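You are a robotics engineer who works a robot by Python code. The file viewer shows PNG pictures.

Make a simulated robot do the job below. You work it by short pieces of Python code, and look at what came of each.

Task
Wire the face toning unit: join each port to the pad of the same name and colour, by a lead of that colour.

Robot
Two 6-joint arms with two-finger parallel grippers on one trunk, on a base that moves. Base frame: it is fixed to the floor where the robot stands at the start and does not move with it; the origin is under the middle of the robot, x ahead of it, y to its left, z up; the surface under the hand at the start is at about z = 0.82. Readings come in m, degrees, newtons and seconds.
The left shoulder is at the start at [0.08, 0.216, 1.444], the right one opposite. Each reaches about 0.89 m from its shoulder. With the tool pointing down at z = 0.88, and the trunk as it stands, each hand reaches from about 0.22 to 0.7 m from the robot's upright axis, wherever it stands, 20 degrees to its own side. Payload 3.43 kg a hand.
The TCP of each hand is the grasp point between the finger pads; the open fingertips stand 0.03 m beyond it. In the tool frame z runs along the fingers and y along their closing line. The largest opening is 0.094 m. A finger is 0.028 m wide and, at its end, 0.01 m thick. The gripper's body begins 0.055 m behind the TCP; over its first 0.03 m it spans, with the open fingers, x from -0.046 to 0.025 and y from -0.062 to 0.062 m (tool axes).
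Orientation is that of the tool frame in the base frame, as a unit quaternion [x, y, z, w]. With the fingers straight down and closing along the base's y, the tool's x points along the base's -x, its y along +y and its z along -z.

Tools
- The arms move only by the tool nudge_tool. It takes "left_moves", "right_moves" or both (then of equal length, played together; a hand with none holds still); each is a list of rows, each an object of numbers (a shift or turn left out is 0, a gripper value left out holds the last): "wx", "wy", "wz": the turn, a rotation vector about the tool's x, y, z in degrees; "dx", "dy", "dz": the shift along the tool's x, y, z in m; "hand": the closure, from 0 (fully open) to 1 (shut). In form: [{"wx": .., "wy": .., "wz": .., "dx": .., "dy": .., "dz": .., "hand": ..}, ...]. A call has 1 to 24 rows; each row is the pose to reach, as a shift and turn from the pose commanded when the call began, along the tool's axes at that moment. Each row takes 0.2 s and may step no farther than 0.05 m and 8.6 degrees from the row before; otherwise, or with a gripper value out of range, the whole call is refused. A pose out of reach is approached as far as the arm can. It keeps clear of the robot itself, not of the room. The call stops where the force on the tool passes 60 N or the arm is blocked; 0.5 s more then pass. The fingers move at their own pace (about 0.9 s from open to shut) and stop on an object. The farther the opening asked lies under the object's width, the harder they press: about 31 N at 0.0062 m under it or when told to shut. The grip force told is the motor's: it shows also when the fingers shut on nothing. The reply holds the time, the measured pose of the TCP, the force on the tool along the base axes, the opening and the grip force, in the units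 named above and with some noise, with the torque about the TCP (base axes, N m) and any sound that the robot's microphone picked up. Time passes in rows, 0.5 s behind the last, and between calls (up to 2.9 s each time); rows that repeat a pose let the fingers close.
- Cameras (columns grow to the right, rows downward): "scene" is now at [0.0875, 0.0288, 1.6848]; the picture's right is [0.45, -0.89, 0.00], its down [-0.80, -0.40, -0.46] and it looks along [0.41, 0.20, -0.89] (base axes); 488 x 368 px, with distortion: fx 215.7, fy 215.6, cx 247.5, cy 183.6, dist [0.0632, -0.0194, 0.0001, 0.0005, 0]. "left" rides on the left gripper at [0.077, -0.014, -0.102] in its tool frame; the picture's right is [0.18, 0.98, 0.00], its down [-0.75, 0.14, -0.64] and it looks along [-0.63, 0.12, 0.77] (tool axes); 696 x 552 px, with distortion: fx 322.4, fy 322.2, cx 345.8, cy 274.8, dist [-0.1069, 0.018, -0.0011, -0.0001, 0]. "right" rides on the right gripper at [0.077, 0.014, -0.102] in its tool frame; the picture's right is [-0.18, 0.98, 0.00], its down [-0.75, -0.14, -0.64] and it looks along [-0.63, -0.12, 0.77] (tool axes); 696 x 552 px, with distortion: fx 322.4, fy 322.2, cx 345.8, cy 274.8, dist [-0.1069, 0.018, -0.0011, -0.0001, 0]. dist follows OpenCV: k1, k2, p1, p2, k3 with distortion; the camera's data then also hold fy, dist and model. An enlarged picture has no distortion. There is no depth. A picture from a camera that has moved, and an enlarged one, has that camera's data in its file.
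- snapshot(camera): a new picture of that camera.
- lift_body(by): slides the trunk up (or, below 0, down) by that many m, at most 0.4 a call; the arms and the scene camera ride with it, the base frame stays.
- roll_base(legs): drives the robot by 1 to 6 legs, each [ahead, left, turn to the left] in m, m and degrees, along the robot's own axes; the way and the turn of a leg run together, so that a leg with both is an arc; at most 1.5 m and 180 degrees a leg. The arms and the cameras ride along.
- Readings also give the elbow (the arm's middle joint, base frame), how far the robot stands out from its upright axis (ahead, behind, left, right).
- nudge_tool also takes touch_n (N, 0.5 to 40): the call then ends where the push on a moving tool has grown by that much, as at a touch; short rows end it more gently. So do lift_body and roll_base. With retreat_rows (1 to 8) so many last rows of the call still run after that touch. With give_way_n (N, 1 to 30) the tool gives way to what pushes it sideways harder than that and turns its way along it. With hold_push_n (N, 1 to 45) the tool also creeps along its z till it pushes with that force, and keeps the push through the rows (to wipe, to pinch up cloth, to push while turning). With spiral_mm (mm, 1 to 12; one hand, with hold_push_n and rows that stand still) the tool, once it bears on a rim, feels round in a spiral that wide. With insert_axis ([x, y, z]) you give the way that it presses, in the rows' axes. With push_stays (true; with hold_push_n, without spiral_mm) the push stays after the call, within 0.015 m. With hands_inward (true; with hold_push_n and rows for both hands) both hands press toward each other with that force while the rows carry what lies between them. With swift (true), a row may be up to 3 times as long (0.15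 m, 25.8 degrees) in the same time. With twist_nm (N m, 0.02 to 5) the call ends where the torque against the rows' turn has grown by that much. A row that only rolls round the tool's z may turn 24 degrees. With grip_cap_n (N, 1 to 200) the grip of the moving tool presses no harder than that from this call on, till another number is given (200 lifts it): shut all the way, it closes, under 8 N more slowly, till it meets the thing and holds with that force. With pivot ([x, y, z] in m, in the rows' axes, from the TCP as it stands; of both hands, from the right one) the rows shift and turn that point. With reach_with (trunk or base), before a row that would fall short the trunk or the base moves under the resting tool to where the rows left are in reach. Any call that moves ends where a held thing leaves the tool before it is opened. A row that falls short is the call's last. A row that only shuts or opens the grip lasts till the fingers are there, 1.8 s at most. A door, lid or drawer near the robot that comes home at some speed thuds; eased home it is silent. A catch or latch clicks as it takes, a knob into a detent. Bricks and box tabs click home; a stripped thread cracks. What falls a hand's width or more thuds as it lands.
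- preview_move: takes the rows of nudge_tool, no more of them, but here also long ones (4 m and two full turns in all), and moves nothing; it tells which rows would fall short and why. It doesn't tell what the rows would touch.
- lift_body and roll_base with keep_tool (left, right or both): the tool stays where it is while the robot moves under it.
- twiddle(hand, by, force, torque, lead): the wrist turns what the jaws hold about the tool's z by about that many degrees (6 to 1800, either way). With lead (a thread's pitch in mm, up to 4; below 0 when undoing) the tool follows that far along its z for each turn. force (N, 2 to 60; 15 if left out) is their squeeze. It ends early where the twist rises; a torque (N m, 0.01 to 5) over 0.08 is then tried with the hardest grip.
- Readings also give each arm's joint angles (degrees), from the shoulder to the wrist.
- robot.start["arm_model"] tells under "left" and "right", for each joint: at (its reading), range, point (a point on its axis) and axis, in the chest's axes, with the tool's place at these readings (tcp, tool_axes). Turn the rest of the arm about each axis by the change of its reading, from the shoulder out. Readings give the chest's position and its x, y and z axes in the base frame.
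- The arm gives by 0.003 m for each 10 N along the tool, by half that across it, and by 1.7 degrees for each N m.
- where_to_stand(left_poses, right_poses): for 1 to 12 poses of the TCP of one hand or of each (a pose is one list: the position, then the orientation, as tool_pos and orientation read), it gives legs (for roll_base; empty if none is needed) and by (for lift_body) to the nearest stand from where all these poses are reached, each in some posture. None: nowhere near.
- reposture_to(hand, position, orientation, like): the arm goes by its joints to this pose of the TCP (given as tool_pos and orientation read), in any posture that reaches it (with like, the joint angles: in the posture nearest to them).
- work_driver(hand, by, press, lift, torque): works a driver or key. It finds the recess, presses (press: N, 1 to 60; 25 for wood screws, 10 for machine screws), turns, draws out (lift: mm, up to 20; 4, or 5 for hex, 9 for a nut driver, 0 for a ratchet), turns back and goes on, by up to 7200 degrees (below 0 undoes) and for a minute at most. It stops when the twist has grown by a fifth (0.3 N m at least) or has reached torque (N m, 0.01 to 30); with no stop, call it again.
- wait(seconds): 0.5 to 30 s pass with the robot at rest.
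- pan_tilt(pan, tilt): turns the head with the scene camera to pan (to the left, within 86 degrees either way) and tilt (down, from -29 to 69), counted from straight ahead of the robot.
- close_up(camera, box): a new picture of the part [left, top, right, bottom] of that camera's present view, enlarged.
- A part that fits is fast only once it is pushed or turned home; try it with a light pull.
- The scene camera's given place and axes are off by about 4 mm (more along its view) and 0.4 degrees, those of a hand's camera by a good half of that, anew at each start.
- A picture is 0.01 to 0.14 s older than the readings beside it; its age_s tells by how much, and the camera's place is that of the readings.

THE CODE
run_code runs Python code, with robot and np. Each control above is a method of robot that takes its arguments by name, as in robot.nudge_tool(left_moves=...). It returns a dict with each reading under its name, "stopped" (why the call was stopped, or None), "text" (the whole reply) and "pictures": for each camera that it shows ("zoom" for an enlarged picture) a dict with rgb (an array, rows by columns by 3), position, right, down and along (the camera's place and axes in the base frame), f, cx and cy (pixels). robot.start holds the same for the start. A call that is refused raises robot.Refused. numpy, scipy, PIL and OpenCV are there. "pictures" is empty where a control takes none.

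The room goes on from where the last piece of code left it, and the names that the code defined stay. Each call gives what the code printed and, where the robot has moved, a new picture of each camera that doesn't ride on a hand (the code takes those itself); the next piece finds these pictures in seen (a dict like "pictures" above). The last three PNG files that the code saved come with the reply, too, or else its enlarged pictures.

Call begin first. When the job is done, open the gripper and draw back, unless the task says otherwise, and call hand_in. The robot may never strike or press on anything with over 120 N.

Request:
begin()

```text
The code runs in /workdir/runs/start0.
time_s: 0.0
left_tool_pos: [0.4214, 0.4832, 1.0004]
left_orientation: [0.0, 1.0, 0.0, 0.0]
left_wrist_force: [0.6, -0.2, 0.6]
left_moment: [-0.02, -0.01, -0.01]
left_opening: 0.0941
left_gripper_force: 0.1
left_joint angles: [38.1, 15.1, 0.0, 100.0, 0.0, -115.2, -38.1]
left_elbow: [0.1796, 0.2941, 1.1033]
right_tool_pos: [0.4937, 0.0121, 0.9988]
right_orientation: [0.0, 1.0, 0.0, 0.0]
right_wrist_force: [-0.6, 0.3, 0.6]
right_moment: [0.02, 0.0, 0.04]
right_opening: 0.094
right_gripper_force: 0.1
right_joint angles: [-28.9, 21.1, 0.0, 91.2, 0.0, -112.3, 28.9]
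right_elbow: [0.2225, -0.1351, 1.1193]
trunk travel left (down, up): [-0.775, 0.065]
robot x, y, heading: [0.0017, -0.0004, -0.0]
stands out: [0.546, 0.332, 0.545, 0.31]
chest position: [-0.0002, 0.0005, 1.4443]
chest axes: [[1.0, 0.0, -0.0002], [0.0, 1.0, -0.0001], [0.0002, 0.0001, 1.0]]
head pan, tilt: [26.6, 62.8]
at 0 s; pictures: scene
```

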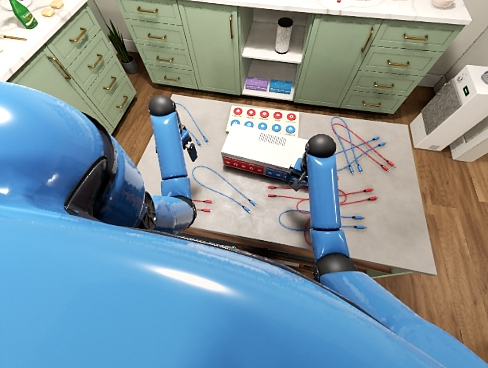

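```python
from PIL import Image
import cv2, json
print({k:v for k,v in robot.start.items() if k not in ('pictures','text')})
def save(p,name):
    Image.fromarray(np.asarray(p['rgb']).astype(np.uint8)).save(name)
r=robot.close_up(camera='scene',box=[130,80,440,280])
p=r['pictures']['zoom']; print({k:v for k,v in p.items() if k!='rgb'}, p['rgb'].shape)
save(p,'a.png')
r=robot.snapshot(camera='left'); pl=r['pictures']['left']; save(pl,'l.png'); print({k:v for k,v in pl.items() if k!='rgb'})
r=robot.snapshot(camera='right'); pr=r['pictures']['right']; save(pr,'r.png')
```

```text
{'stopped': None, 'time_s': 0.0, 'left_tool_pos': [0.4214, 0.4832, 1.0004], 'left_orientation': [0.0, 1.0, 0.0, 0.0], 'left_wrist_force': [0.6, -0.2, 0.6], 'left_moment': [-0.02, -0.01, -0.01], 'left_opening': 0.0941, 'left_gripper_force': 0.1, 'left_joint angles': [38.1, 15.1, 0.0, 100.0, 0.0, -115.2, -38.1], 'left_elbow': [0.1796, 0.2941, 1.1033], 'right_tool_pos': [0.4937, 0.0121, 0.9988], 'right_orientation': [0.0, 1.0, 0.0, 0.0], 'right_wrist_force': [-0.6, 0.3, 0.6], 'right_moment': [0.02, 0.0, 0.04], 'right_opening': 0.094, 'right_gripper_force': 0.1, 'right_joint angles': [-28.9, 21.1, 0.0, 91.2, 0.0, -112.3, 28.9], 'right_elbow': [0.2225, -0.1351, 1.1193], 'trunk travel left (down, up)': [-0.775, 0.065], 'robot x, y, heading': [0.0017, -0.0004, -0.0], 'stands out': [0.546, 0.332, 0.545, 0.31], 'chest position': [-0.0002, 0.0005, 1.4443], 'chest axes': [[1.0, 0.0, -0.0002], [0.0, 1.0, -0.0001], [0.0002, 0.0001, 1.0]], 'head pan, tilt': [26.6, 62.8], 'arm_model': {'left': {'at': [38.06, 15.15, 0.0, 100.02, 0.0, -115.17, -38.06], 'range': [[-107.0, 107.0], [-66.0, 124.0], [0.0, 0.0], [2.0, 147.0], [-164.0, 164.0], [-115.0, 115.0], [-172.0, 172.0]], 'point': [[0.0797, 0.2155, 0.1021], [0.0797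, 0.2155, 0.0002], [0.1021, 0.233, -0.1047], [0.1824, 0.2959, -0.3399], [0.2673, 0.3623, -0.3302], [0.4211, 0.4828, -0.2383], [0.4211, 0.4828, -0.3083]], 'axis': [[-0.0002, -0.0001, 1.0], [0.6165, -0.7873, 0.0], [0.0, 0.0, 0.0], [0.6165, -0.7873, 0.0], [-0.7125, -0.558, -0.4255], [0.6166, -0.7873, 0.0], [-0.0002, -0.0001, 1.0]], 'slides': [False, False, False, False, False, False, False], 'tcp': [0.4211, 0.4828, -0.4433], 'tool_axes': [[-1.0, 0.0, -0.0002], [0.0, 1.0, 0.0001], [0.0002, 0.0001, -1.0]]}, 'right': {'at': [-28.94, 21.11, 0.0, 91.17, 0.0, -112.28, 28.94], 'range': [[-107.0, 107.0], [-66.0, 124.0], [0.0, 0.0], [2.0, 147.0], [-164.0, 164.0], [-115.0, 115.0], [-172.0, 172.0]], 'point': [[0.0797, -0.2158, 0.1021], [0.0797, -0.2158, 0.0002], [0.114, -0.1968, -0.1012], [0.2242, -0.1359, -0.3246], [0.3188, -0.0836, -0.3202], [0.4936, 0.0131, -0.2383], [0.4936, 0.0131, -0.3083]], 'axis': [[0.0002, 0.0001, -1.0], [0.4839, -0.8751, 0.0], [0.0, 0.0, 0.0], [0.4839, -0.8751, 0.0], [0.8097, 0.4477, 0.3794], [0.4839, -0.8751, 0.0001], [0.0003, 0.0001, -1.0]], 'slides': [False, False, False, False, False, False, False], 'tcp': [0.4937, 0.0131, -0.4433], 'tool_axes': [[-1.0, 0.0001, -0.0003], [0.0001, 1.0, 0.0001], [0.0003, 0.0001, -1.0]]}}}
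{'position': array([0.0875, 0.0288, 1.6848]), 'right': array([ 0.4473, -0.8944,  0.    ]), 'down': array([-0.7957, -0.398 , -0.4567]), 'along': array([ 0.4084,  0.2043, -0.8896]), 'f': 349.5, 'cx': 187.2, 'cy': 191.8, 'age_s': 0.117} (372, 488, 3)
{'position': array([0.3449, 0.4685, 1.101 ]), 'right': array([-0.1847,  0.9828, -0.0013]), 'down': array([0.753 , 0.1423, 0.6425]), 'along': array([ 0.6316,  0.1176, -0.7663]), 'f': 322.4, 'cx': 345.8, 'cy': 274.8, 'fy': 322.2, 'dist': array([-1.069e-01,  1.800e-02, -1.100e-03, -1.000e-04,  0.000e+00]), 'model': 'radial', 'age_s': 0.112}
at 0 s; pictures: a.png, l.png, r.png
```

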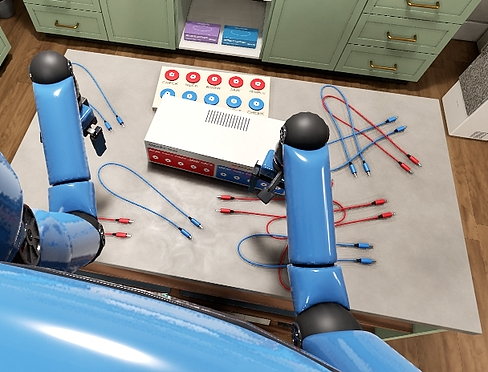

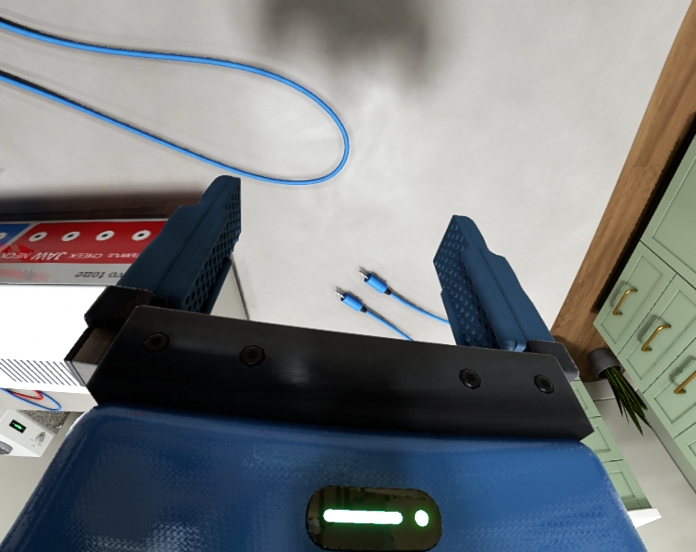

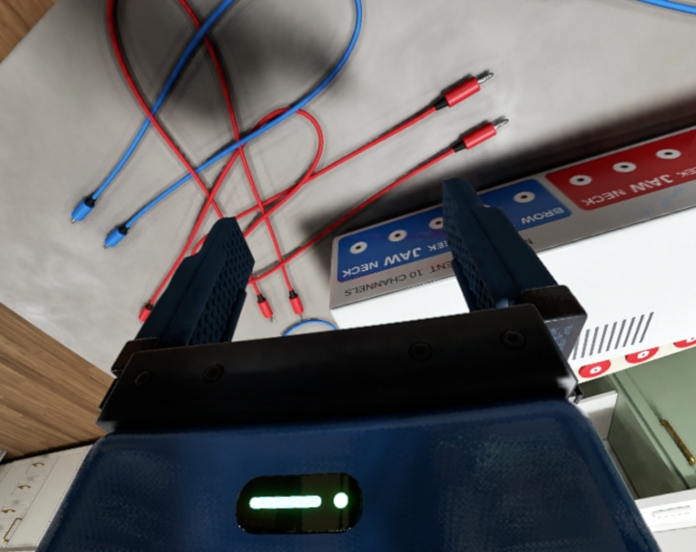

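```python
from scipy.spatial.transform import Rotation as Rot
np.set_printoptions(precision=4,suppress=True,linewidth=150)
def zoom(cam,box,name=None,scale=2):
    r=robot.close_up(camera=cam,box=[int(b) for b in box]); p=r['pictures']['zoom']
    if name:
        im=Image.fromarray(np.asarray(p['rgb']).astype(np.uint8))
        if scale!=1: im=im.resize((int(im.width*scale),int(im.height*scale)),Image.LANCZOS)
        im.save(name)
    return p
z1=zoom('scene',[220,100,310,168],'a.png')
z2=zoom('scene',[215,135,305,203],'b.png')
z3=zoom('scene',[300,105,420,195],'c.png')
```

```text
at 0 s; pictures: a.png, b.png, c.png
```

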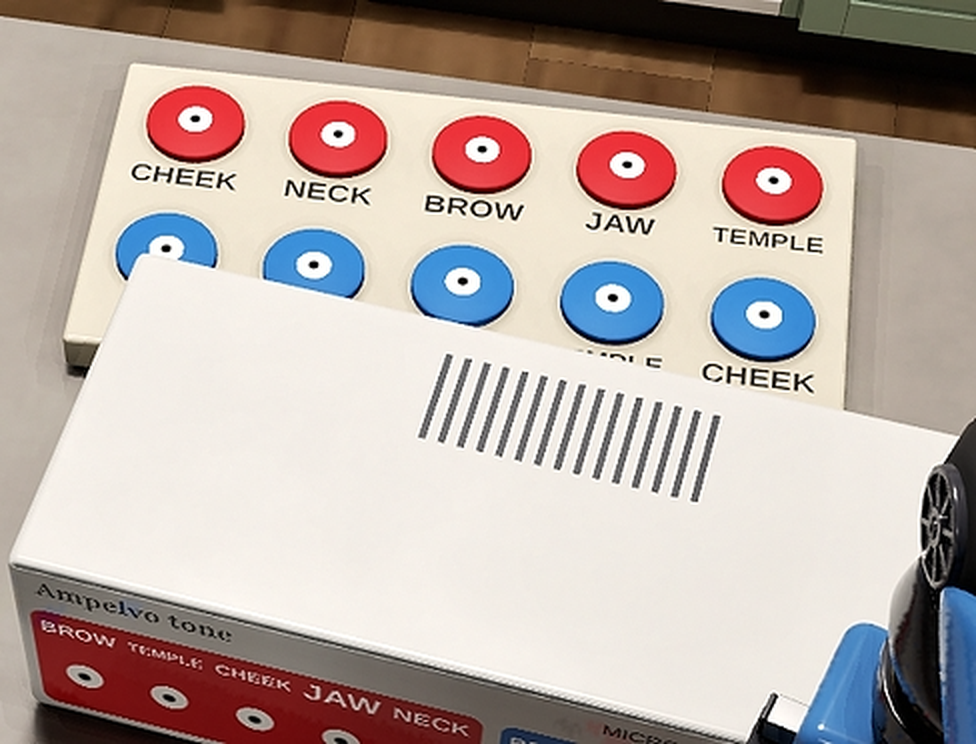

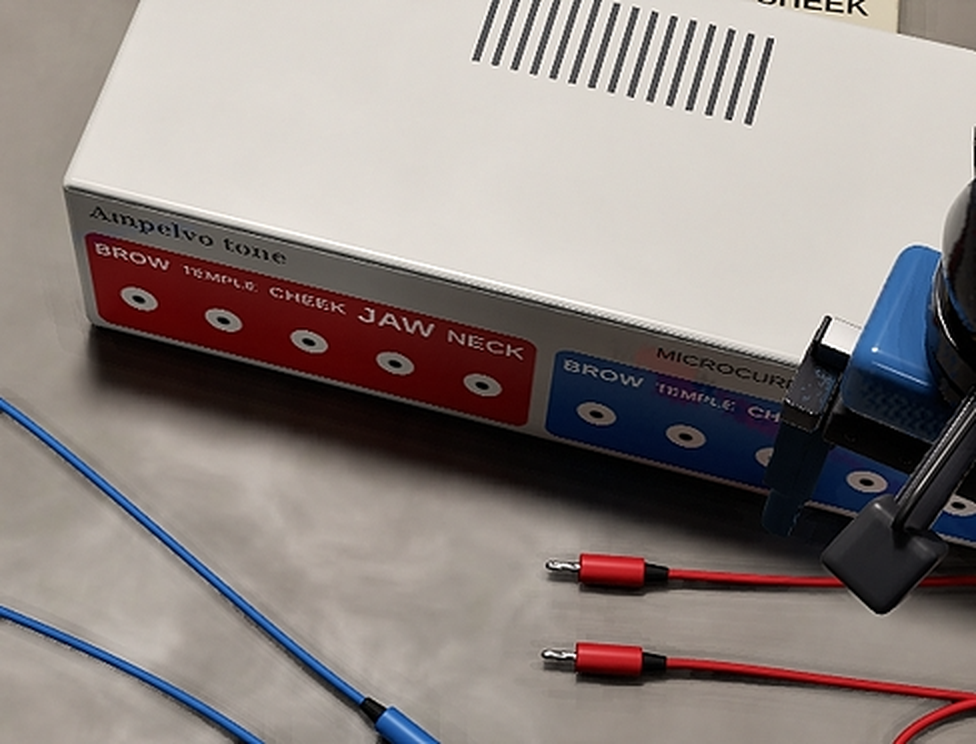

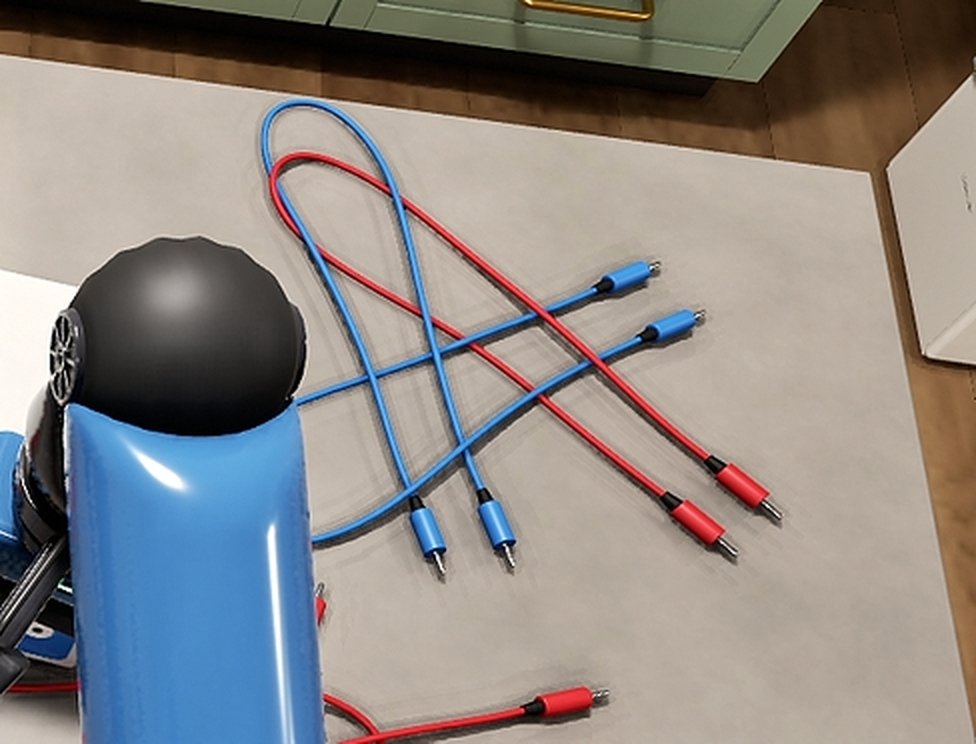

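```python
S={'last':robot.start}
def upd(r):
    if 'left_tool_pos' in r: S['last']=r
    return r
def pose(h,r=None):
    r=r or S['last']
    return np.array(r[h+'_tool_pos'],float), Rot.from_quat(r[h+'_orientation']).as_matrix()
def info(r=None,hs=('left','right')):
    r=r or S['last']
    s='t=%.1f stopped=%s'%(r['time_s'],r.get('stopped'))
    for h in hs:
        s+='\n %s p=%s q=%s F=%s M=%s open=%.4f g=%.1f j=%s'%(h,r[h+'_tool_pos'],r[h+'_orientation'],r[h+'_wrist_force'],r[h+'_moment'],r[h+'_opening'],r[h+'_gripper_force'],r[h+'_joint angles'])
    print(s)
def mkrow(p0,R0,p,R,hand=None):
    d=R0.T@(p-p0); w=Rot.from_matrix(R0.T@R).as_rotvec(degrees=True)
    row=dict(dx=float(d[0]),dy=float(d[1]),dz=float(d[2]),wx=float(w[0]),wy=float(w[1]),wz=float(w[2]))
    if hand is not None: row['hand']=float(hand)
    return row
def interp(pa,Ra,pb,Rb,step=0.04,ang=7.5,nmin=1):
    w=Rot.from_matrix(Ra.T@Rb).as_rotvec()
    n=int(max(nmin,np.ceil(np.linalg.norm(pb-pa)/step),np.ceil(np.degrees(np.linalg.norm(w))/ang)))
    return [(pa+(pb-pa)*k/n, Ra@Rot.from_rotvec(w*k/n).as_matrix()) for k in range(1,n+1)]
def path(h,wps,step=0.04,ang=7.5):
    p,R=pose(h); out=[]
    for (q,Q) in wps:
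        q=np.array(q,float) if q is not None else p
        Q=R if Q is None else Q
        out+=interp(p,R,q,Q,step,ang); p,R=q,Q
    return out
def run_path(h,pts,hand=None,**kw):
    r=None
    i=0
    while i<len(pts):
        chunk=pts[i:i+22]; i+=22
        p0,R0=pose(h)
        rows=[mkrow(p0,R0,p,R,hand) for p,R in chunk]
        r=upd(robot.nudge_tool(**{h+'_moves':rows},**kw))
        if r['stopped']: print('STOPPED',r['stopped']); break
    return r
def move(h,p=None,R=None,hand=None,step=0.04,ang=7.5,**kw):
    return run_path(h,path(h,[(p,R)],step,ang),hand,**kw)
RD=Rot.from_quat([0,1,0,0]).as_matrix()
def Rz(a): return Rot.from_euler('z',a,degrees=True).as_matrix()
def Ry(a): return Rot.from_euler('y',a,degrees=True).as_matrix()
def Rx(a): return Rot.from_euler('x',a,degrees=True).as_matrix()
def ray(p,u,v):
    x=(u-p['cx'])/p['f']; y=(v-p['cy'])/p.get('fy',p['f'])
    if 'dist' in p and p['dist'] is not None:
        xy=cv2.undistortPoints(np.array([[[x,y]]],float),np.eye(3),np.array(p['dist'],float))[0,0]; x,y=xy
    d=x*np.array(p['right'])+y*np.array(p['down'])+np.array(p['along'])
    return np.array(p['position'],float), d/np.linalg.norm(d)
def hit(p,u,v,z):
    o,d=ray(p,u,v); return o+d*(z-o[2])/d[2]
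def proj(p,X):
    X=np.atleast_2d(np.array(X,float))-np.array(p['position'])
    c=np.stack([X@np.array(p['right']),X@np.array(p['down']),X@np.array(p['along'])],1)
    x=c[:,0]/c[:,2]; y=c[:,1]/c[:,2]
    if 'dist' in p and p['dist'] is not None:
        k1,k2,p1,p2,k3=p['dist']; r2=x*x+y*y; f=1+k1*r2+k2*r2**2+k3*r2**3
        x,y=x*f+2*p1*x*y+p2*(r2+2*x*x), y*f+p1*(r2+2*y*y)+2*p2*x*y
    return np.stack([x*p['f']+p['cx'],y*p.get('fy',p['f'])+p['cy']],1).squeeze()
def tri(rays):
    A=np.zeros((3,3)); b=np.zeros(3)
    for o,d in rays:
        M=np.eye(3)-np.outer(d,d); A+=M; b+=M@o
    X=np.linalg.solve(A,b)
    return X,[float(np.linalg.norm(np.cross(X-o,d))) for o,d in rays]
def snap(cam,name=None):
    r=robot.snapshot(camera=cam); upd(r); p=r['pictures'][cam]
    if name: save(p,name)
    return p
r=move('right',[0.25,-0.45,1.15],Rz(-45)@RD); info()
print(r['text'])
r=move('left',[0.20,0.66,1.15],Rz(45)@RD); info()
```

```text
t=1.1 stopped=None
 left p=[0.4216, 0.4834, 1.0001] q=[0.0, 1.0, 0.0, 0.0] F=[0.8, -0.2, 0.3] M=[0.03, 0.0, 0.02] open=0.0941 g=0.1 j=[38.1, 15.2, 0.0, 99.9, 0.0, -115.1, -38.1]
 right p=[0.4832, -0.0115, 1.0074] q=[0.019, 1.0, 0.0, 0.001] F=[-0.6, 0.4, -0.5] M=[-0.01, 0.0, -0.01] open=0.0940 g=0.1 j=[-26.9, 18.2, 0.0, 97.1, 0.0, -115.3, 29.1]
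time_s: 1.1
left_tool_pos: [0.4216, 0.4834, 1.0001]
left_orientation: [0.0, 1.0, 0.0, 0.0]
left_wrist_force: [0.8, -0.2, 0.3]
left_moment: [0.03, 0.0, 0.02]
left_opening: 0.0941
left_gripper_force: 0.1
left_joint angles: [38.1, 15.2, 0.0, 99.9, 0.0, -115.1, -38.1]
left_elbow: [0.1801, 0.2974, 1.1059]
right_tool_pos: [0.4832, -0.0115, 1.0074]
right_orientation: [0.019, 1.0, 0.0, 0.001]
right_wrist_force: [-0.6, 0.4, -0.5]
right_moment: [-0.01, 0.0, -0.01]
right_opening: 0.094
right_gripper_force: 0.1
right_joint angles: [-26.9, 18.2, 0.0, 97.1, 0.0, -115.3, 29.1]
right_elbow: [0.2111, -0.1499, 1.1119]
right hand out of reach, approached as far as the arm can: row 1 (row 1: joint 5 at its end (1 is at the shoulder); short by 0.01 m and 1.0 degrees)
right joints allow a turn about the tool's z of: [140.0, -200.0]
trunk travel left (down, up): [-0.775, 0.065]
robot x, y, heading: [0.0017, -0.0003, -0.0]
stands out: [0.536, 0.332, 0.545, 0.309]
chest position: [-0.0002, 0.0005, 1.4443]
chest axes: [[1.0, 0.0, -0.0002], [0.0, 1.0, -0.0001], [0.0002, 0.0001, 1.0]]
head pan, tilt: [26.6, 62.8]
t=1.6 stopped=None
 left p=[0.4188, 0.4867, 0.9995] q=[-0.004, 1.0, 0.001, 0.001] F=[0.2, 1.2, -0.4] M=[0.03, -0.01, 0.03] open=0.0941 g=0.1 j=[38.6, 15.2, 0.0, 100.1, 0.0, -115.3, -38.1]
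 right p=[0.4833, -0.0113, 1.0073] q=[0.019, 1.0, 0.0, 0.001] F=[0.4, 0.9, 0.0] M=[0.02, -0.01, 0.01] open=0.0940 g=0.0 j=[-26.9, 18.2, 0.0, 97.1, 0.0, -115.3, 29.1]
at 2 s; pictures: scene
```

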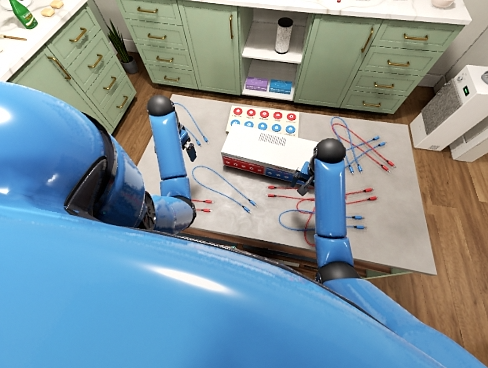

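```python
AM=robot.start['arm_model']
def chest(r=None):
    r=r or S['last']
    return np.array(r['chest position'],float), np.array(r['chest axes'],float).T
def fk_c(h,q,full=False):
    m=AM[h]; Rr=np.eye(3); t=np.zeros(3); pts=[]; axs=[]
    for i in range(7):
        a=np.array(m['axis'][i]); c=np.array(m['point'][i])
        pts.append(Rr@c+t); axs.append(Rr@a)
        if np.linalg.norm(a)<.5: continue
        Q=Rot.from_rotvec(a/np.linalg.norm(a)*np.radians(q[i]-m['at'][i])).as_matrix()
        t=t+Rr@(c-Q@c); Rr=Rr@Q
    p=Rr@np.array(m['tcp'])+t; R=Rr@np.array(m['tool_axes']).T
    return (p,R,pts,axs) if full else (p,R)
def fk(h,q,ch=None):
    c,C=ch or chest(); p,R=fk_c(h,q); return c+C@p, C@R
for h in ('left','right'):
    p,R=fk(h,S['last'][h+'_joint angles']); print(p,pose(h)[0],Rot.from_matrix(R).as_quat())
    p,R,pts,axs=fk_c(h,[0]*7,True); print(p,R,np.array(pts),np.array(axs),sep='\n')
ps=robot.start['pictures']['scene']
print({k:v for k,v in ps.items() if k!='rgb'})
for n,(u,v) in dict(tBL=(172,94),tBR=(408,124),tFR=(436,274),tL=(138,165),tF=(190,227)).items(): print(n,hit(ps,u,v,0.82))
for n,(u,v) in dict(uFL=(92,325),).items(): print(n,hit(z2,u/2,v/2,0.82))
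for n,(u,v) in dict(bFL=(66,365)).items(): print(n,hit(z1,u/2,v/2,0.82))
for n,(u,v) in dict(r1=(196,118),r5=(773,180),b1=(166,248),b5=(764,315)).items(): print(n,hit(z1,u/2,v/2,0.845))
for n,(u,v) in dict(tip=(545,567),b0=(580,569),b1=(645,573),s=(668,575)).items(): print(n,hit(z2,u/2,v/2,0.826))
```

```text
[0.4184 0.4867 1.0015] [0.4188 0.4867 0.9995] [-0.0044  1.     -0.0001 -0.0001]
[ 0.0797  0.2156 -0.8848]
[[-1.      0.0001  0.0002]
 [ 0.0001  1.      0.0002]
 [-0.0002  0.0002 -1.    ]]
[[ 0.0797  0.2155  0.1021]
 [ 0.0797  0.2155  0.0002]
 [ 0.0797  0.2155 -0.1085]
 [ 0.1167  0.2156 -0.3622]
 [ 0.0796  0.2155 -0.4638]
 [ 0.0797  0.2156 -0.6798]
 [ 0.0797  0.2156 -0.7498]]
[[-0.0002 -0.0001  1.    ]
 [ 0.0001 -1.     -0.0001]
 [ 0.      0.      0.    ]
 [ 0.0001 -1.     -0.0001]
 [-0.0002 -0.0002  1.    ]
 [ 0.     -1.     -0.0002]
 [-0.0002 -0.0002  1.    ]]
[ 0.482 -0.011  1.009] [ 0.4833 -0.0113  1.0073] [ 0.0193  0.9998 -0.0002  0.    ]
[ 0.08   -0.2157 -0.8849]
[[-1.      0.      0.0003]
 [ 0.      1.      0.0002]
 [-0.0003  0.0002 -1.    ]]
[[ 0.0797 -0.2158  0.1021]
 [ 0.0797 -0.2158  0.0002]
 [ 0.0798 -0.2157 -0.1085]
 [ 0.1167 -0.2158 -0.3623]
 [ 0.0798 -0.2158 -0.464 ]
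 [ 0.0799 -0.2157 -0.6799]
 [ 0.0799 -0.2157 -0.7499]]
[[ 0.0002  0.0001 -1.    ]
 [ 0.     -1.     -0.0001]
 [ 0.      0.      0.    ]
 [ 0.     -1.     -0.0001]
 [ 0.0003  0.0001 -1.    ]
 [ 0.0001 -1.     -0.0001]
 [ 0.0003  0.0002 -1.    ]]
{'position': array([0.0875, 0.0288, 1.6848]), 'right': array([ 0.4473, -0.8944,  0.    ]), 'down': array([-0.7957, -0.398 , -0.4567]), 'along': array([ 0.4084,  0.2043, -0.8896]), 'f': 215.7, 'cx': 247.5, 'cy': 183.6, 'fy': 215.6, 'dist': array([ 0.0632, -0.0194,  0.0001,  0.0005,  0.    ]), 'model': 'radial', 'age_s': 0.117}
tBL [0.8009 0.8598 0.82  ]
tBR [ 1.152  -0.3478  0.82  ]
tFR [ 0.4607 -0.5402  0.82  ]
tL [0.3439 0.726  0.82  ]
tF [0.2028 0.3476 0.82  ]
uFL [0.5233 0.3734 0.82  ]
bFL [0.6919 0.4535 0.82  ]
r1 [0.8364 0.4594 0.845 ]
r5 [0.9241 0.1941 0.845 ]
b1 [0.7567 0.4334 0.845 ]
b5 [0.8443 0.1674 0.845 ]
tip [0.5017 0.1485 0.826 ]
b0 [0.5072 0.1354 0.826 ]
b1 [0.5174 0.1109 0.826 ]
s [0.5208 0.1022 0.826 ]
at 2 s; pictures: none, as the robot has not moved
```

```python
import time
LIM=np.array(AM['left']['range'],float)
def ik_all(h,p,R,ch=None):
    # analytic IK (chest frame), returns all solutions (7 values), unchecked for limits
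    c,C=ch or chest(); p=C.T@(np.array(p)-c); R=C.T@R
    sy=1 if h=='left' else -1
    w=p-0.205*R[:,2]-np.array([0.0797,0.2156*sy,0.0])
    L1=np.hypot(0.037,0.3623); a1=np.arctan2(0.037,0.3623); L2=np.hypot(0.037,0.3176); a2=np.arctan2(-0.037,0.3176)
    sols=[]
    for flip in (0,1):
        yaw=np.arctan2(w[1],w[0]); r=np.hypot(w[0],w[1])
        if flip: yaw=(yaw+2*np.pi)%(2*np.pi)-np.pi; r=-r
        D=np.hypot(r,w[2]); ce=(D*D-L1*L1-L2*L2)/(2*L1*L2)
        if abs(ce)>1: continue
        e=np.arccos(ce)
        th=np.arctan2(r,-w[2])-np.arctan2(L2*np.sin(e),L1+L2*np.cos(e))
        q2=th-a1; q4=e+a1-a2
        Rf=Rot.from_euler('z',yaw).as_matrix()@Rot.from_euler('y',-(q2+q4)).as_matrix()
        M=Rf.T@R@RD.T   # = Rz(a) Ry(-q6) Rz(b)
        b5=np.arccos(np.clip(M[2,2],-1,1))
        for s in (1,-1):
            B=s*b5
            if abs(np.sin(B))<1e-6: a=0; b=np.arctan2(M[1,0],M[0,0])
            else:
                a=np.arctan2(M[1,2]*s,M[0,2]*s); b=np.arctan2(M[2,1]*s,-M[2,0]*s)
            sols.append(np.degrees([yaw*sy,q2,0,q4,a*sy,-B,b*sy]))
    return sols
def margin(q):
    i=[0,1,3,4,5,6]; q=np.array(q); return float(np.min(np.minimum(q[i]-LIM[i,0],LIM[i,1]-q[i])))
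def ik(h,p,R,q0=None,ch=None,need=0.0):
    s=[q for q in ik_all(h,p,R,ch) if margin(q)>=need]
    if not s: return None
    if q0 is None: return max(s,key=margin)
    return min(s,key=lambda q:np.abs(q-np.array(q0)).max())
for h in ('left','right'):
    p,R=pose(h); print(ik(h,p,R,S['last'][h+'_joint angles'],need=-2),S['last'][h+'_joint angles'])
    q=[20,30,0,70,40,-60,70]; p,R=fk(h,q); print(ik(h,p,R,q))
def joints(h): return np.array(S['last'][h+'_joint angles'],float)
def check(h,pts,q0=None,ch=None,need=1.0,verbose=True):
    q=joints(h) if q0 is None else np.array(q0); mm=1e9
    for k,(p,R) in enumerate(pts):
        s=ik_all(h,p,R,ch)
        if not s:
            if verbose: print('unreachable at',k,len(pts),p)
            return None
        qn=min(s,key=lambda a:np.abs(a-q).max())
        if np.abs(qn-q).max()>50 or (margin(qn)<need and margin(qn)<margin(q)-0.3):
            if verbose: print('limit/jump at',k,len(pts),p,q,qn)
            return None
        q=qn
    return q
def run_path(h,pts,hand=None,**kw):
    r=None; i=0
    while i<len(pts):
        chunk=pts[i:i+22]; i+=22
        p0,R0=pose(h)
        rows=[mkrow(p0,R0,p,R,hand) for p,R in chunk]
        r=upd(robot.nudge_tool(**{h+'_moves':rows},**kw))
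        if r['stopped']: print('STOPPED',r['stopped']); break
        if 'out of reach' in r['text']:
            print([l for l in r['text'].split('\n') if 'out of reach' in l]); r['short']=True; break
    return r
r=upd(robot.lift_body(by=0.06)); info()
pr_=path('right',[([0.52,-0.05,1.08],RD),([0.35,-0.62,1.08],Rz(-50)@RD)]); print(check('right',pr_))
pl_=path('left',[([0.45,0.55,1.08],RD),([0.15,0.72,1.08],Rz(50)@RD)]); print(check('left',pl_))
```

```text
[  38.5455   15.0517    0.       99.9654   -0.0287 -114.8284  -38.0993] [38.6, 15.2, 0.0, 100.1, 0.0, -115.3, -38.1]
[ 19.9914  30.       0.      70.0252  39.9834 -60.0003  70.0145]
[ -26.7829   18.21      0.       96.798    -0.045  -114.881    28.9409] [-26.9, 18.2, 0.0, 97.1, 0.0, -115.3, 29.1]
[ 20.0138  30.0276   0.      69.9834  40.0176 -60.0048  69.9898]
t=2.9 stopped=None
 left p=[0.4183, 0.4859, 1.06] q=[-0.004, 1.0, 0.001, 0.001] F=[-0.4, -0.8, 0.0] M=[-0.01, -0.02, 0.03] open=0.0941 g=0.1 j=[38.6, 15.1, 0.0, 100.1, 0.0, -115.2, -38.1]
 right p=[0.4833, -0.0112, 1.0672] q=[0.019, 1.0, 0.0, 0.001] F=[-0.6, -0.3, 0.3] M=[0.04, -0.02, -0.03] open=0.0940 g=0.0 j=[-26.9, 18.2, 0.0, 97.0, 0.0, -115.1, 29.1]
limit/jump at 0 17 [ 0.5017 -0.0306  1.0736] [ -26.9   18.2    0.    97.     0.  -115.1   29.1] [ -23.5242   19.7983    0.       95.875    -0.0252 -115.6082   24.6018]
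None
limit/jump at 2 11 [0.4167 0.5689 1.08  ] [  41.9695   25.916     0.       87.4581    0.0037 -113.3618  -41.968 ] [  46.2479   24.2465    0.       90.1496    0.0047 -114.384   -40.6904]
None
at 3 s; pictures: scene
```

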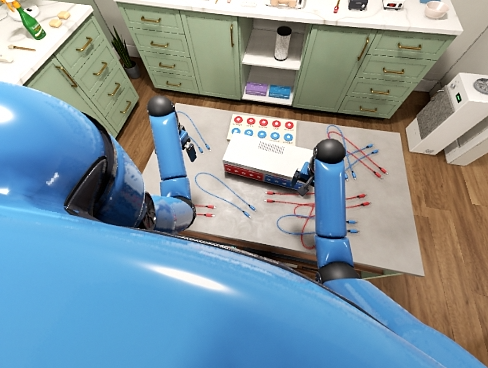

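```python
def jpath(h,qs,q0=None,step=0.04,ang=7.5):
    q=joints(h) if q0 is None else np.array(q0,float); out=[]
    for qb in qs:
        qb=np.array(qb,float); n=1
        while True:
            P=[fk(h,q+(qb-q)*k/n) for k in range(n+1)]
            ok=all(np.linalg.norm(P[k+1][0]-P[k][0])<step and np.degrees(Rot.from_matrix(P[k][1].T@P[k+1][1]).magnitude())<ang for k in range(n)) and np.abs(qb-q).max()/n<10
            if ok: break
            n+=1
        out+=P[1:]; q=qb
    return out
pr_=jpath('right',[[-20,20,0,90,0,-108,20],[70,15,0,90,0,-105,0]]); print(pr_[-1][0])
pl_=jpath('left',[[45,20,0,90,0,-108,-38],[95,15,0,90,0,-105,0]]); print(pl_[-1][0])
run_path('right',pr_); run_path('left',pl_); info()
upd(robot.pan_tilt(pan=17,tilt=55))
p=snap('scene')
o1=zoom('scene',[90,110,290,260],'a.png')
o2=zoom('scene',[250,110,450,260],'b.png')
```

```text
[ 0.2324 -0.6333  1.004 ]
[0.0411 0.6611 1.0039]
t=11.0 stopped=None
 left p=[0.0376, 0.6601, 1.004] q=[0.739, -0.674, 0.0, -0.001] F=[-0.3, -0.8, 0.4] M=[-0.03, 0.0, 0.0] open=0.0941 g=0.0 j=[95.3, 15.1, 0.0, 89.7, 0.0, -104.8, 0.0]
 right p=[0.2279, -0.633, 1.0034] q=[0.576, 0.817, 0.002, -0.002] F=[0.3, -0.6, 0.5] M=[-0.01, 0.01, 0.02] open=0.0940 g=0.1 j=[70.4, 14.6, 0.0, 90.2, -0.1, -105.1, 0.0]
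at 12 s; pictures: scene, a.png, b.png
```

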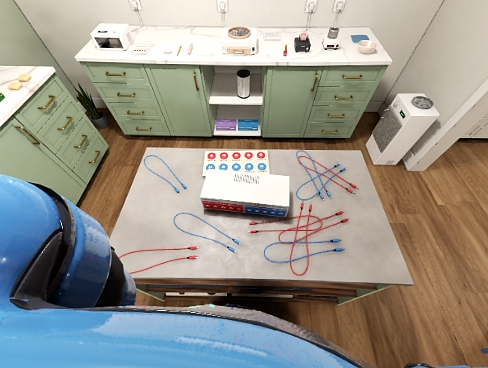

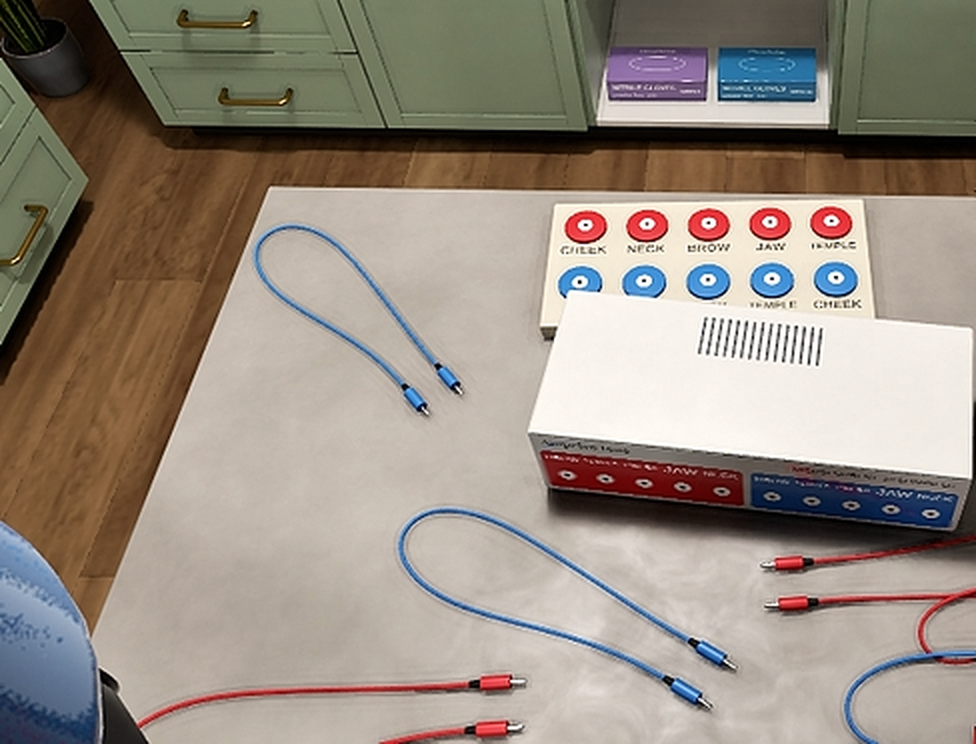

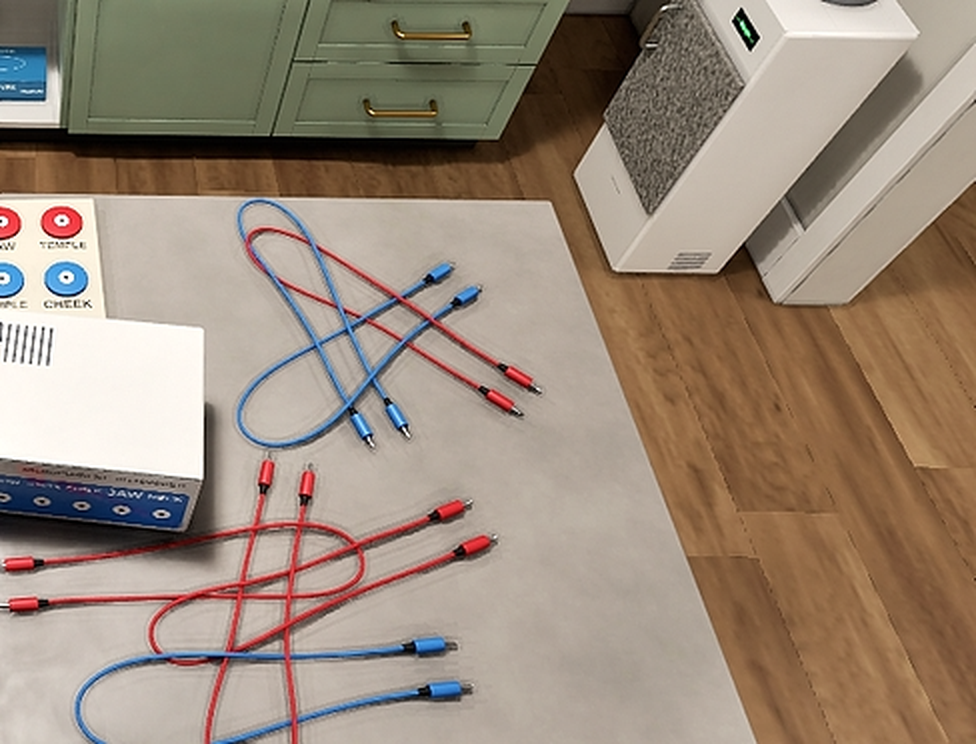

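```python
from PIL import ImageDraw
TA=17.0
TR=Rz(TA)
def T2B(x,y,z=0.82): return TR@np.array([x,y,z],float)
def B2T(p): return TR.T@np.array(p,float)
def ortho(pics,xr,yr,z=0.822,res=0.001,name=None,grid=0.1):
    # table frame: up = +x, left = +y
    H=int((xr[1]-xr[0])/res); W=int((yr[1]-yr[0])/res)
    xs=xr[1]-np.arange(H)*res; ys=yr[1]-np.arange(W)*res
    X,Y=np.meshgrid(xs,ys,indexing='ij'); P=np.stack([X,Y,np.full_like(X,z)],-1).reshape(-1,3)@TR.T
    out=np.zeros((H,W,3),np.uint8); best=np.full((H,W),-1.0)
    for p in pics:
        uv=proj(p,P).reshape(H,W,2).astype(np.float32); im=np.asarray(p['rgb']).astype(np.uint8)
        front=((P-p['position'])@np.array(p['along'])).reshape(H,W)>0.02
        m=np.minimum(np.minimum(uv[...,0],im.shape[1]-1-uv[...,0]),np.minimum(uv[...,1],im.shape[0]-1-uv[...,1]))
        m=np.where(front&(m>=0),m+p['f'],-1)
        w=cv2.remap(im,uv[...,0],uv[...,1],cv2.INTER_CUBIC); s=m>best; out[s]=w[s]; best[s]=m[s]
    if name:
        I=Image.fromarray(out); d=ImageDraw.Draw(I)
        if grid:
            for x in np.arange(np.ceil(xr[0]/grid)*grid,xr[1],grid):
                v=(xr[1]-x)/res; d.text((2,v-10),'%.2f'%x,fill=(255,255,0))
                for y in np.arange(np.ceil(yr[0]/grid)*grid,yr[1],grid):
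                    u=(yr[1]-y)/res; d.line([u-4,v,u+4,v],fill=(0,0,0)); d.line([u,v-4,u,v+4],fill=(0,0,0))
            for y in np.arange(np.ceil(yr[0]/grid)*grid,yr[1],grid): d.text(((yr[1]-y)/res-10,2),'%.2f'%y,fill=(255,255,0))
        I.save(name)
    return out
tiles=[]
for l in (90,200,310):
    for t in (135,215):
        tiles.append(zoom('scene',[l,t,l+120,t+90]))
om=ortho(tiles,(0.2,1.08),(-0.72,0.72),res=0.0011,name='a.png')
ps=snap('scene')
for n,(u,v) in dict(cabL=(124,135),cabR=(351,139),purF=(375,165),purF2=(398,166),door=(408,171),leftcab=(108,147),leftcab2=(75,205)).items(): print(n,B2T(hit(ps,u,v,0.0)),B2T(hit(ps,u,v,0.1)))
```

```text
cabL [2.014  1.4149 0.    ] [1.905  1.3337 0.1   ]
cabR [ 1.9519 -1.1882  0.    ] [ 1.8464 -1.121   0.1   ]
purF [ 1.5659 -1.3276  0.    ] [ 1.4824 -1.2524  0.1   ]
purF2 [ 1.5512 -1.5505  0.    ] [ 1.4686 -1.4627  0.1   ]
door [ 1.4856 -1.6216 -0.    ] [ 1.4067 -1.5297  0.1   ]
leftcab [1.8212 1.5246 0.    ] [1.7232 1.4372 0.1   ]
leftcab2 [1.0941 1.5491 0.    ] [1.0376 1.4603 0.1   ]
at 12 s; pictures: a.png
```

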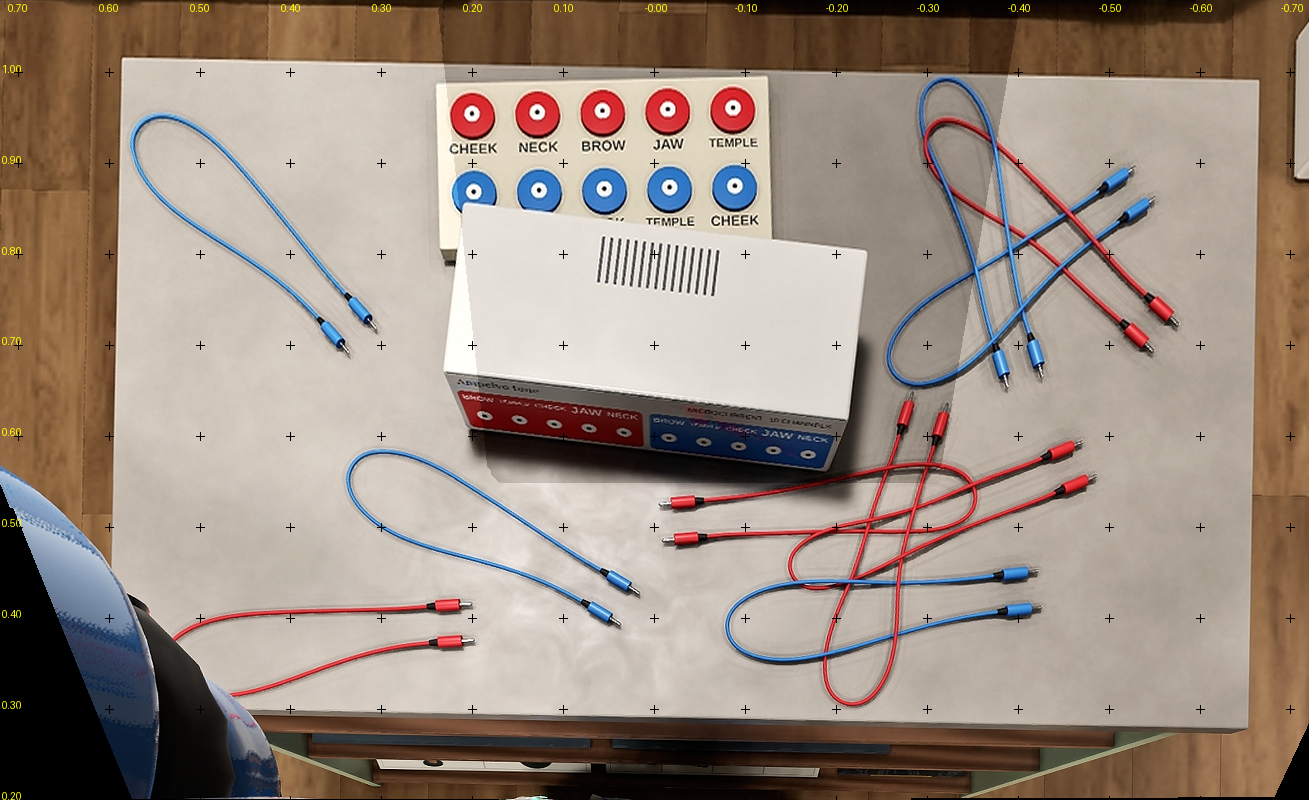

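```python
print(S['last']['text'])
r=upd(robot.wait(seconds=0.5)); print(r['text'])
pl=snap('left','l.png'); pr=snap('right','r.png')
```

```text
time_s: 12.1
left_tool_pos: [0.0387, 0.6608, 1.0037]
left_orientation: [0.738, -0.675, -0.001, 0.002]
left_wrist_force: [-0.1, 0.7, -0.1]
left_moment: [-0.04, 0.0, 0.0]
left_opening: 0.0941
left_gripper_force: 0.0
left_joint angles: [95.2, 15.1, 0.0, 89.7, -0.2, -104.8, -0.1]
left_elbow: [0.0673, 0.3464, 1.1653]
right_tool_pos: [0.2287, -0.6327, 1.0034]
right_orientation: [0.576, 0.817, 0.002, -0.003]
right_wrist_force: [1.3, 0.1, 0.1]
right_moment: [0.01, -0.03, 0.0]
right_opening: 0.094
right_gripper_force: 0.2
right_joint angles: [70.3, 14.6, 0.0, 90.2, -0.1, -105.1, 0.0]
right_elbow: [0.1241, -0.3357, 1.1636]
trunk travel left (down, up): [-0.835, 0.005]
robot x, y, heading: [0.0017, -0.0004, -0.0]
stands out: [0.305, 0.332, 0.708, 0.682]
chest position: [0.0004, 0.0004, 1.5038]
chest axes: [[1.0, 0.0, -0.0001], [0.0, 1.0, 0.0], [0.0001, 0.0, 1.0]]
head pan, tilt: [17.0, 55.0]
time_s: 12.6
left_tool_pos: [0.0387, 0.6608, 1.0037]
left_orientation: [0.738, -0.675, -0.001, 0.002]
left_wrist_force: [0.9, -0.8, -0.2]
left_mean force: [-0.09, -0.2, 0.18]
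left_moment: [0.01, -0.03, 0.03]
left_opening: 0.0941
left_gripper_force: 0.1
left_joint angles: [95.2, 15.1, 0.0, 89.7, -0.2, -104.8, -0.1]
left_elbow: [0.0673, 0.3464, 1.1653]
right_tool_pos: [0.2288, -0.6327, 1.0034]
right_orientation: [0.576, 0.817, 0.002, -0.003]
right_wrist_force: [0.1, 0.1, -0.1]
right_mean force: [0.3, -0.06, 0.14]
right_moment: [0.0, 0.0, 0.0]
right_opening: 0.094
right_gripper_force: 0.1
right_joint angles: [70.3, 14.6, 0.0, 90.2, -0.1, -105.1, 0.0]
right_elbow: [0.1241, -0.3357, 1.1636]
trunk travel left (down, up): [-0.835, 0.005]
robot x, y, heading: [0.0017, -0.0004, -0.0]
stands out: [0.305, 0.332, 0.708, 0.682]
chest position: [0.0005, 0.0005, 1.5038]
chest axes: [[1.0, 0.0, -0.0001], [0.0, 1.0, 0.0], [0.0001, 0.0, 1.0]]
head pan, tilt: [17.0, 55.0]
at 13 s; pictures: scene, l.png, r.png
```

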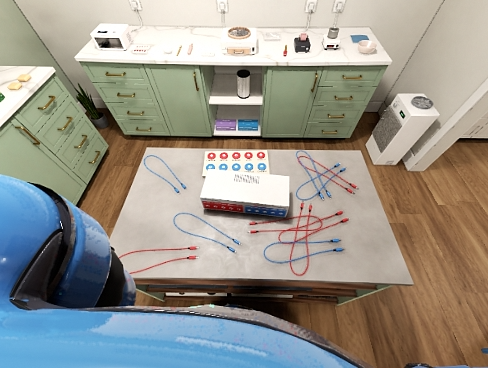

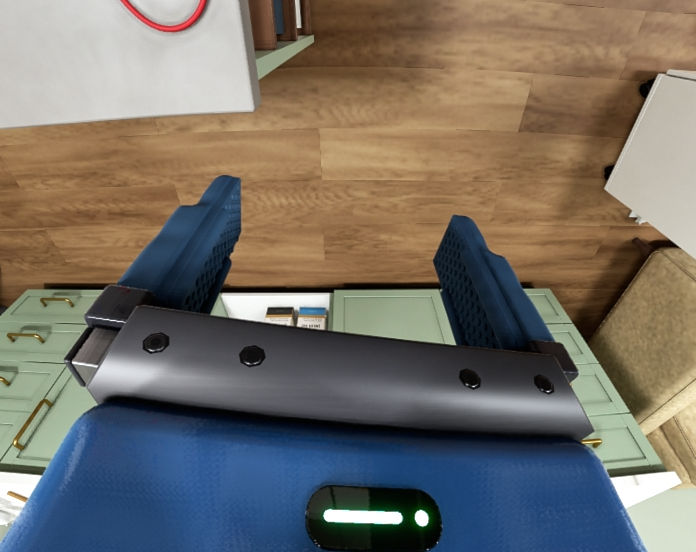

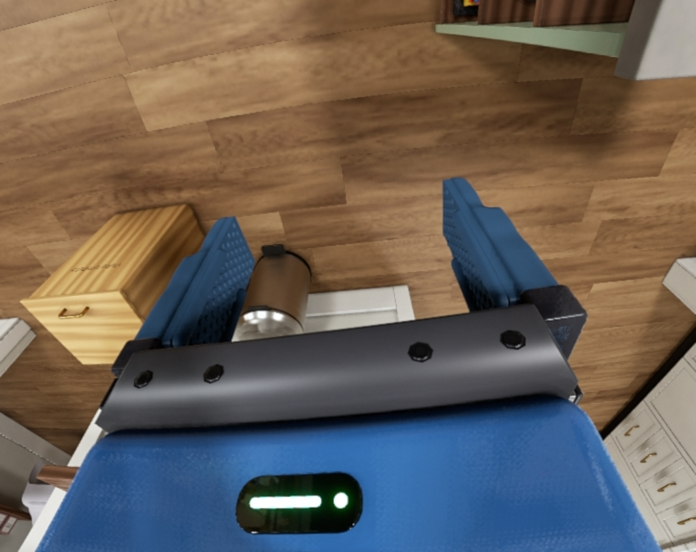

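```python
pr_=jpath('right',[[70,15,0,90,0,-95,165]]); print(pr_[-1][0],len(pr_))
run_path('right',pr_); info()
pr=snap('right','r.png')
upd(robot.pan_tilt(pan=-75,tilt=69)); s1=snap('scene','a.png')
upd(robot.pan_tilt(pan=80,tilt=35)); s2=snap('scene','b.png')
upd(robot.pan_tilt(pan=-70,tilt=35))
```

```text
[ 0.2449 -0.6676  1.008 ] 23
t=17.9 stopped=None
 left p=[0.0386, 0.6608, 1.0037] q=[0.738, -0.675, -0.001, 0.002] F=[-0.4, -0.9, -0.3] M=[0.03, 0.05, 0.01] open=0.0941 g=0.1 j=[95.2, 15.1, 0.0, 89.7, -0.2, -104.8, -0.1]
 right p=[0.2447, -0.6686, 1.0068] q=[0.885, -0.457, 0.065, 0.059] F=[-0.1, 0.1, -0.1] M=[-0.01, 0.01, 0.03] open=0.0940 g=0.1 j=[70.0, 14.8, 0.0, 90.3, 0.1, -94.9, 164.7]
at 25 s; pictures: scene, r.png, a.png, b.png
```

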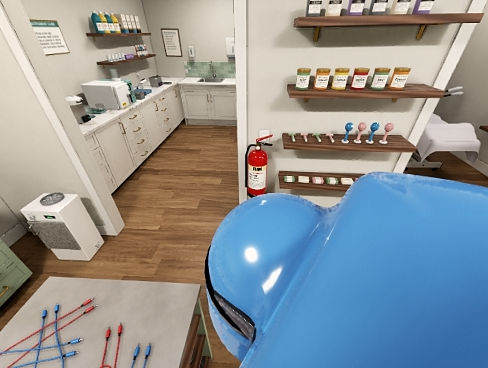

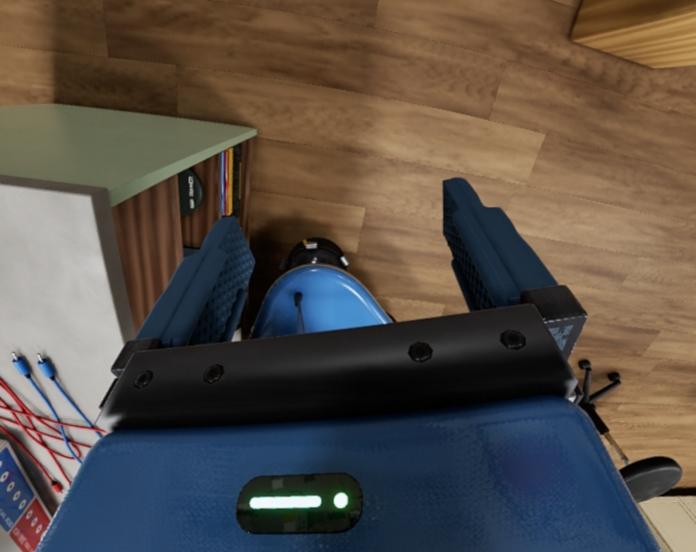

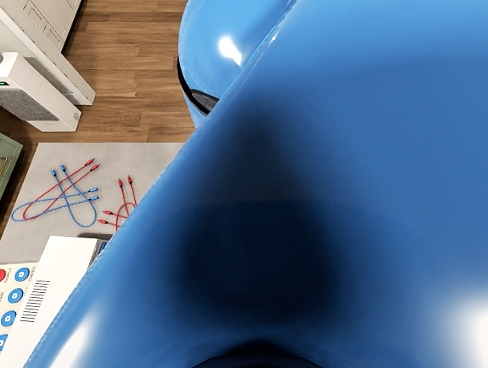

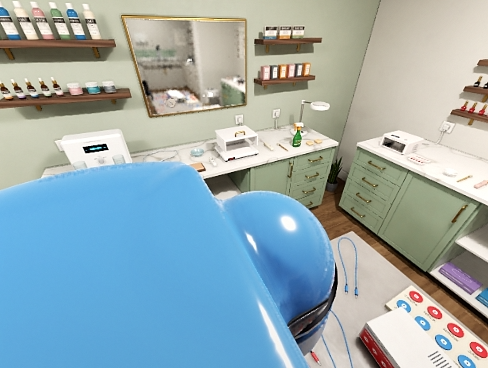

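```python
pr_=jpath('right',[[70,15,0,90,0,-113,165]])
run_path('right',pr_)
pr=snap('right','r.png')
pr_=jpath('right',[[70,15,0,70,0,-113,165]]); print(pr_[-1][0])
if pr_[-1][0][2]>0.88:
    run_path('right',pr_); info()
    pr2=snap('right','r2.png')
upd(robot.pan_tilt(pan=16,tilt=55))
print(S['last']['stands out'])
```

```text
[ 0.1987 -0.5408  0.918 ]
t=27.6 stopped=None
 left p=[0.0386, 0.6609, 1.0037] q=[0.738, -0.675, -0.001, 0.002] F=[-0.2, -0.1, 0.3] M=[-0.03, 0.0, 0.0] open=0.0941 g=0.0 j=[95.2, 15.1, 0.0, 89.7, -0.2, -104.8, -0.1]
 right p=[0.1975, -0.5409, 0.9175] q=[0.859, -0.451, -0.18, -0.165] F=[-0.4, 0.2, 1.2] M=[0.0, 0.02, -0.01] open=0.0940 g=0.1 j=[70.1, 15.3, 0.0, 69.4, 0.0, -113.1, 165.3]
[0.305, 0.332, 0.708, 0.695]
at 30 s; pictures: scene, r.png, r2.png
```

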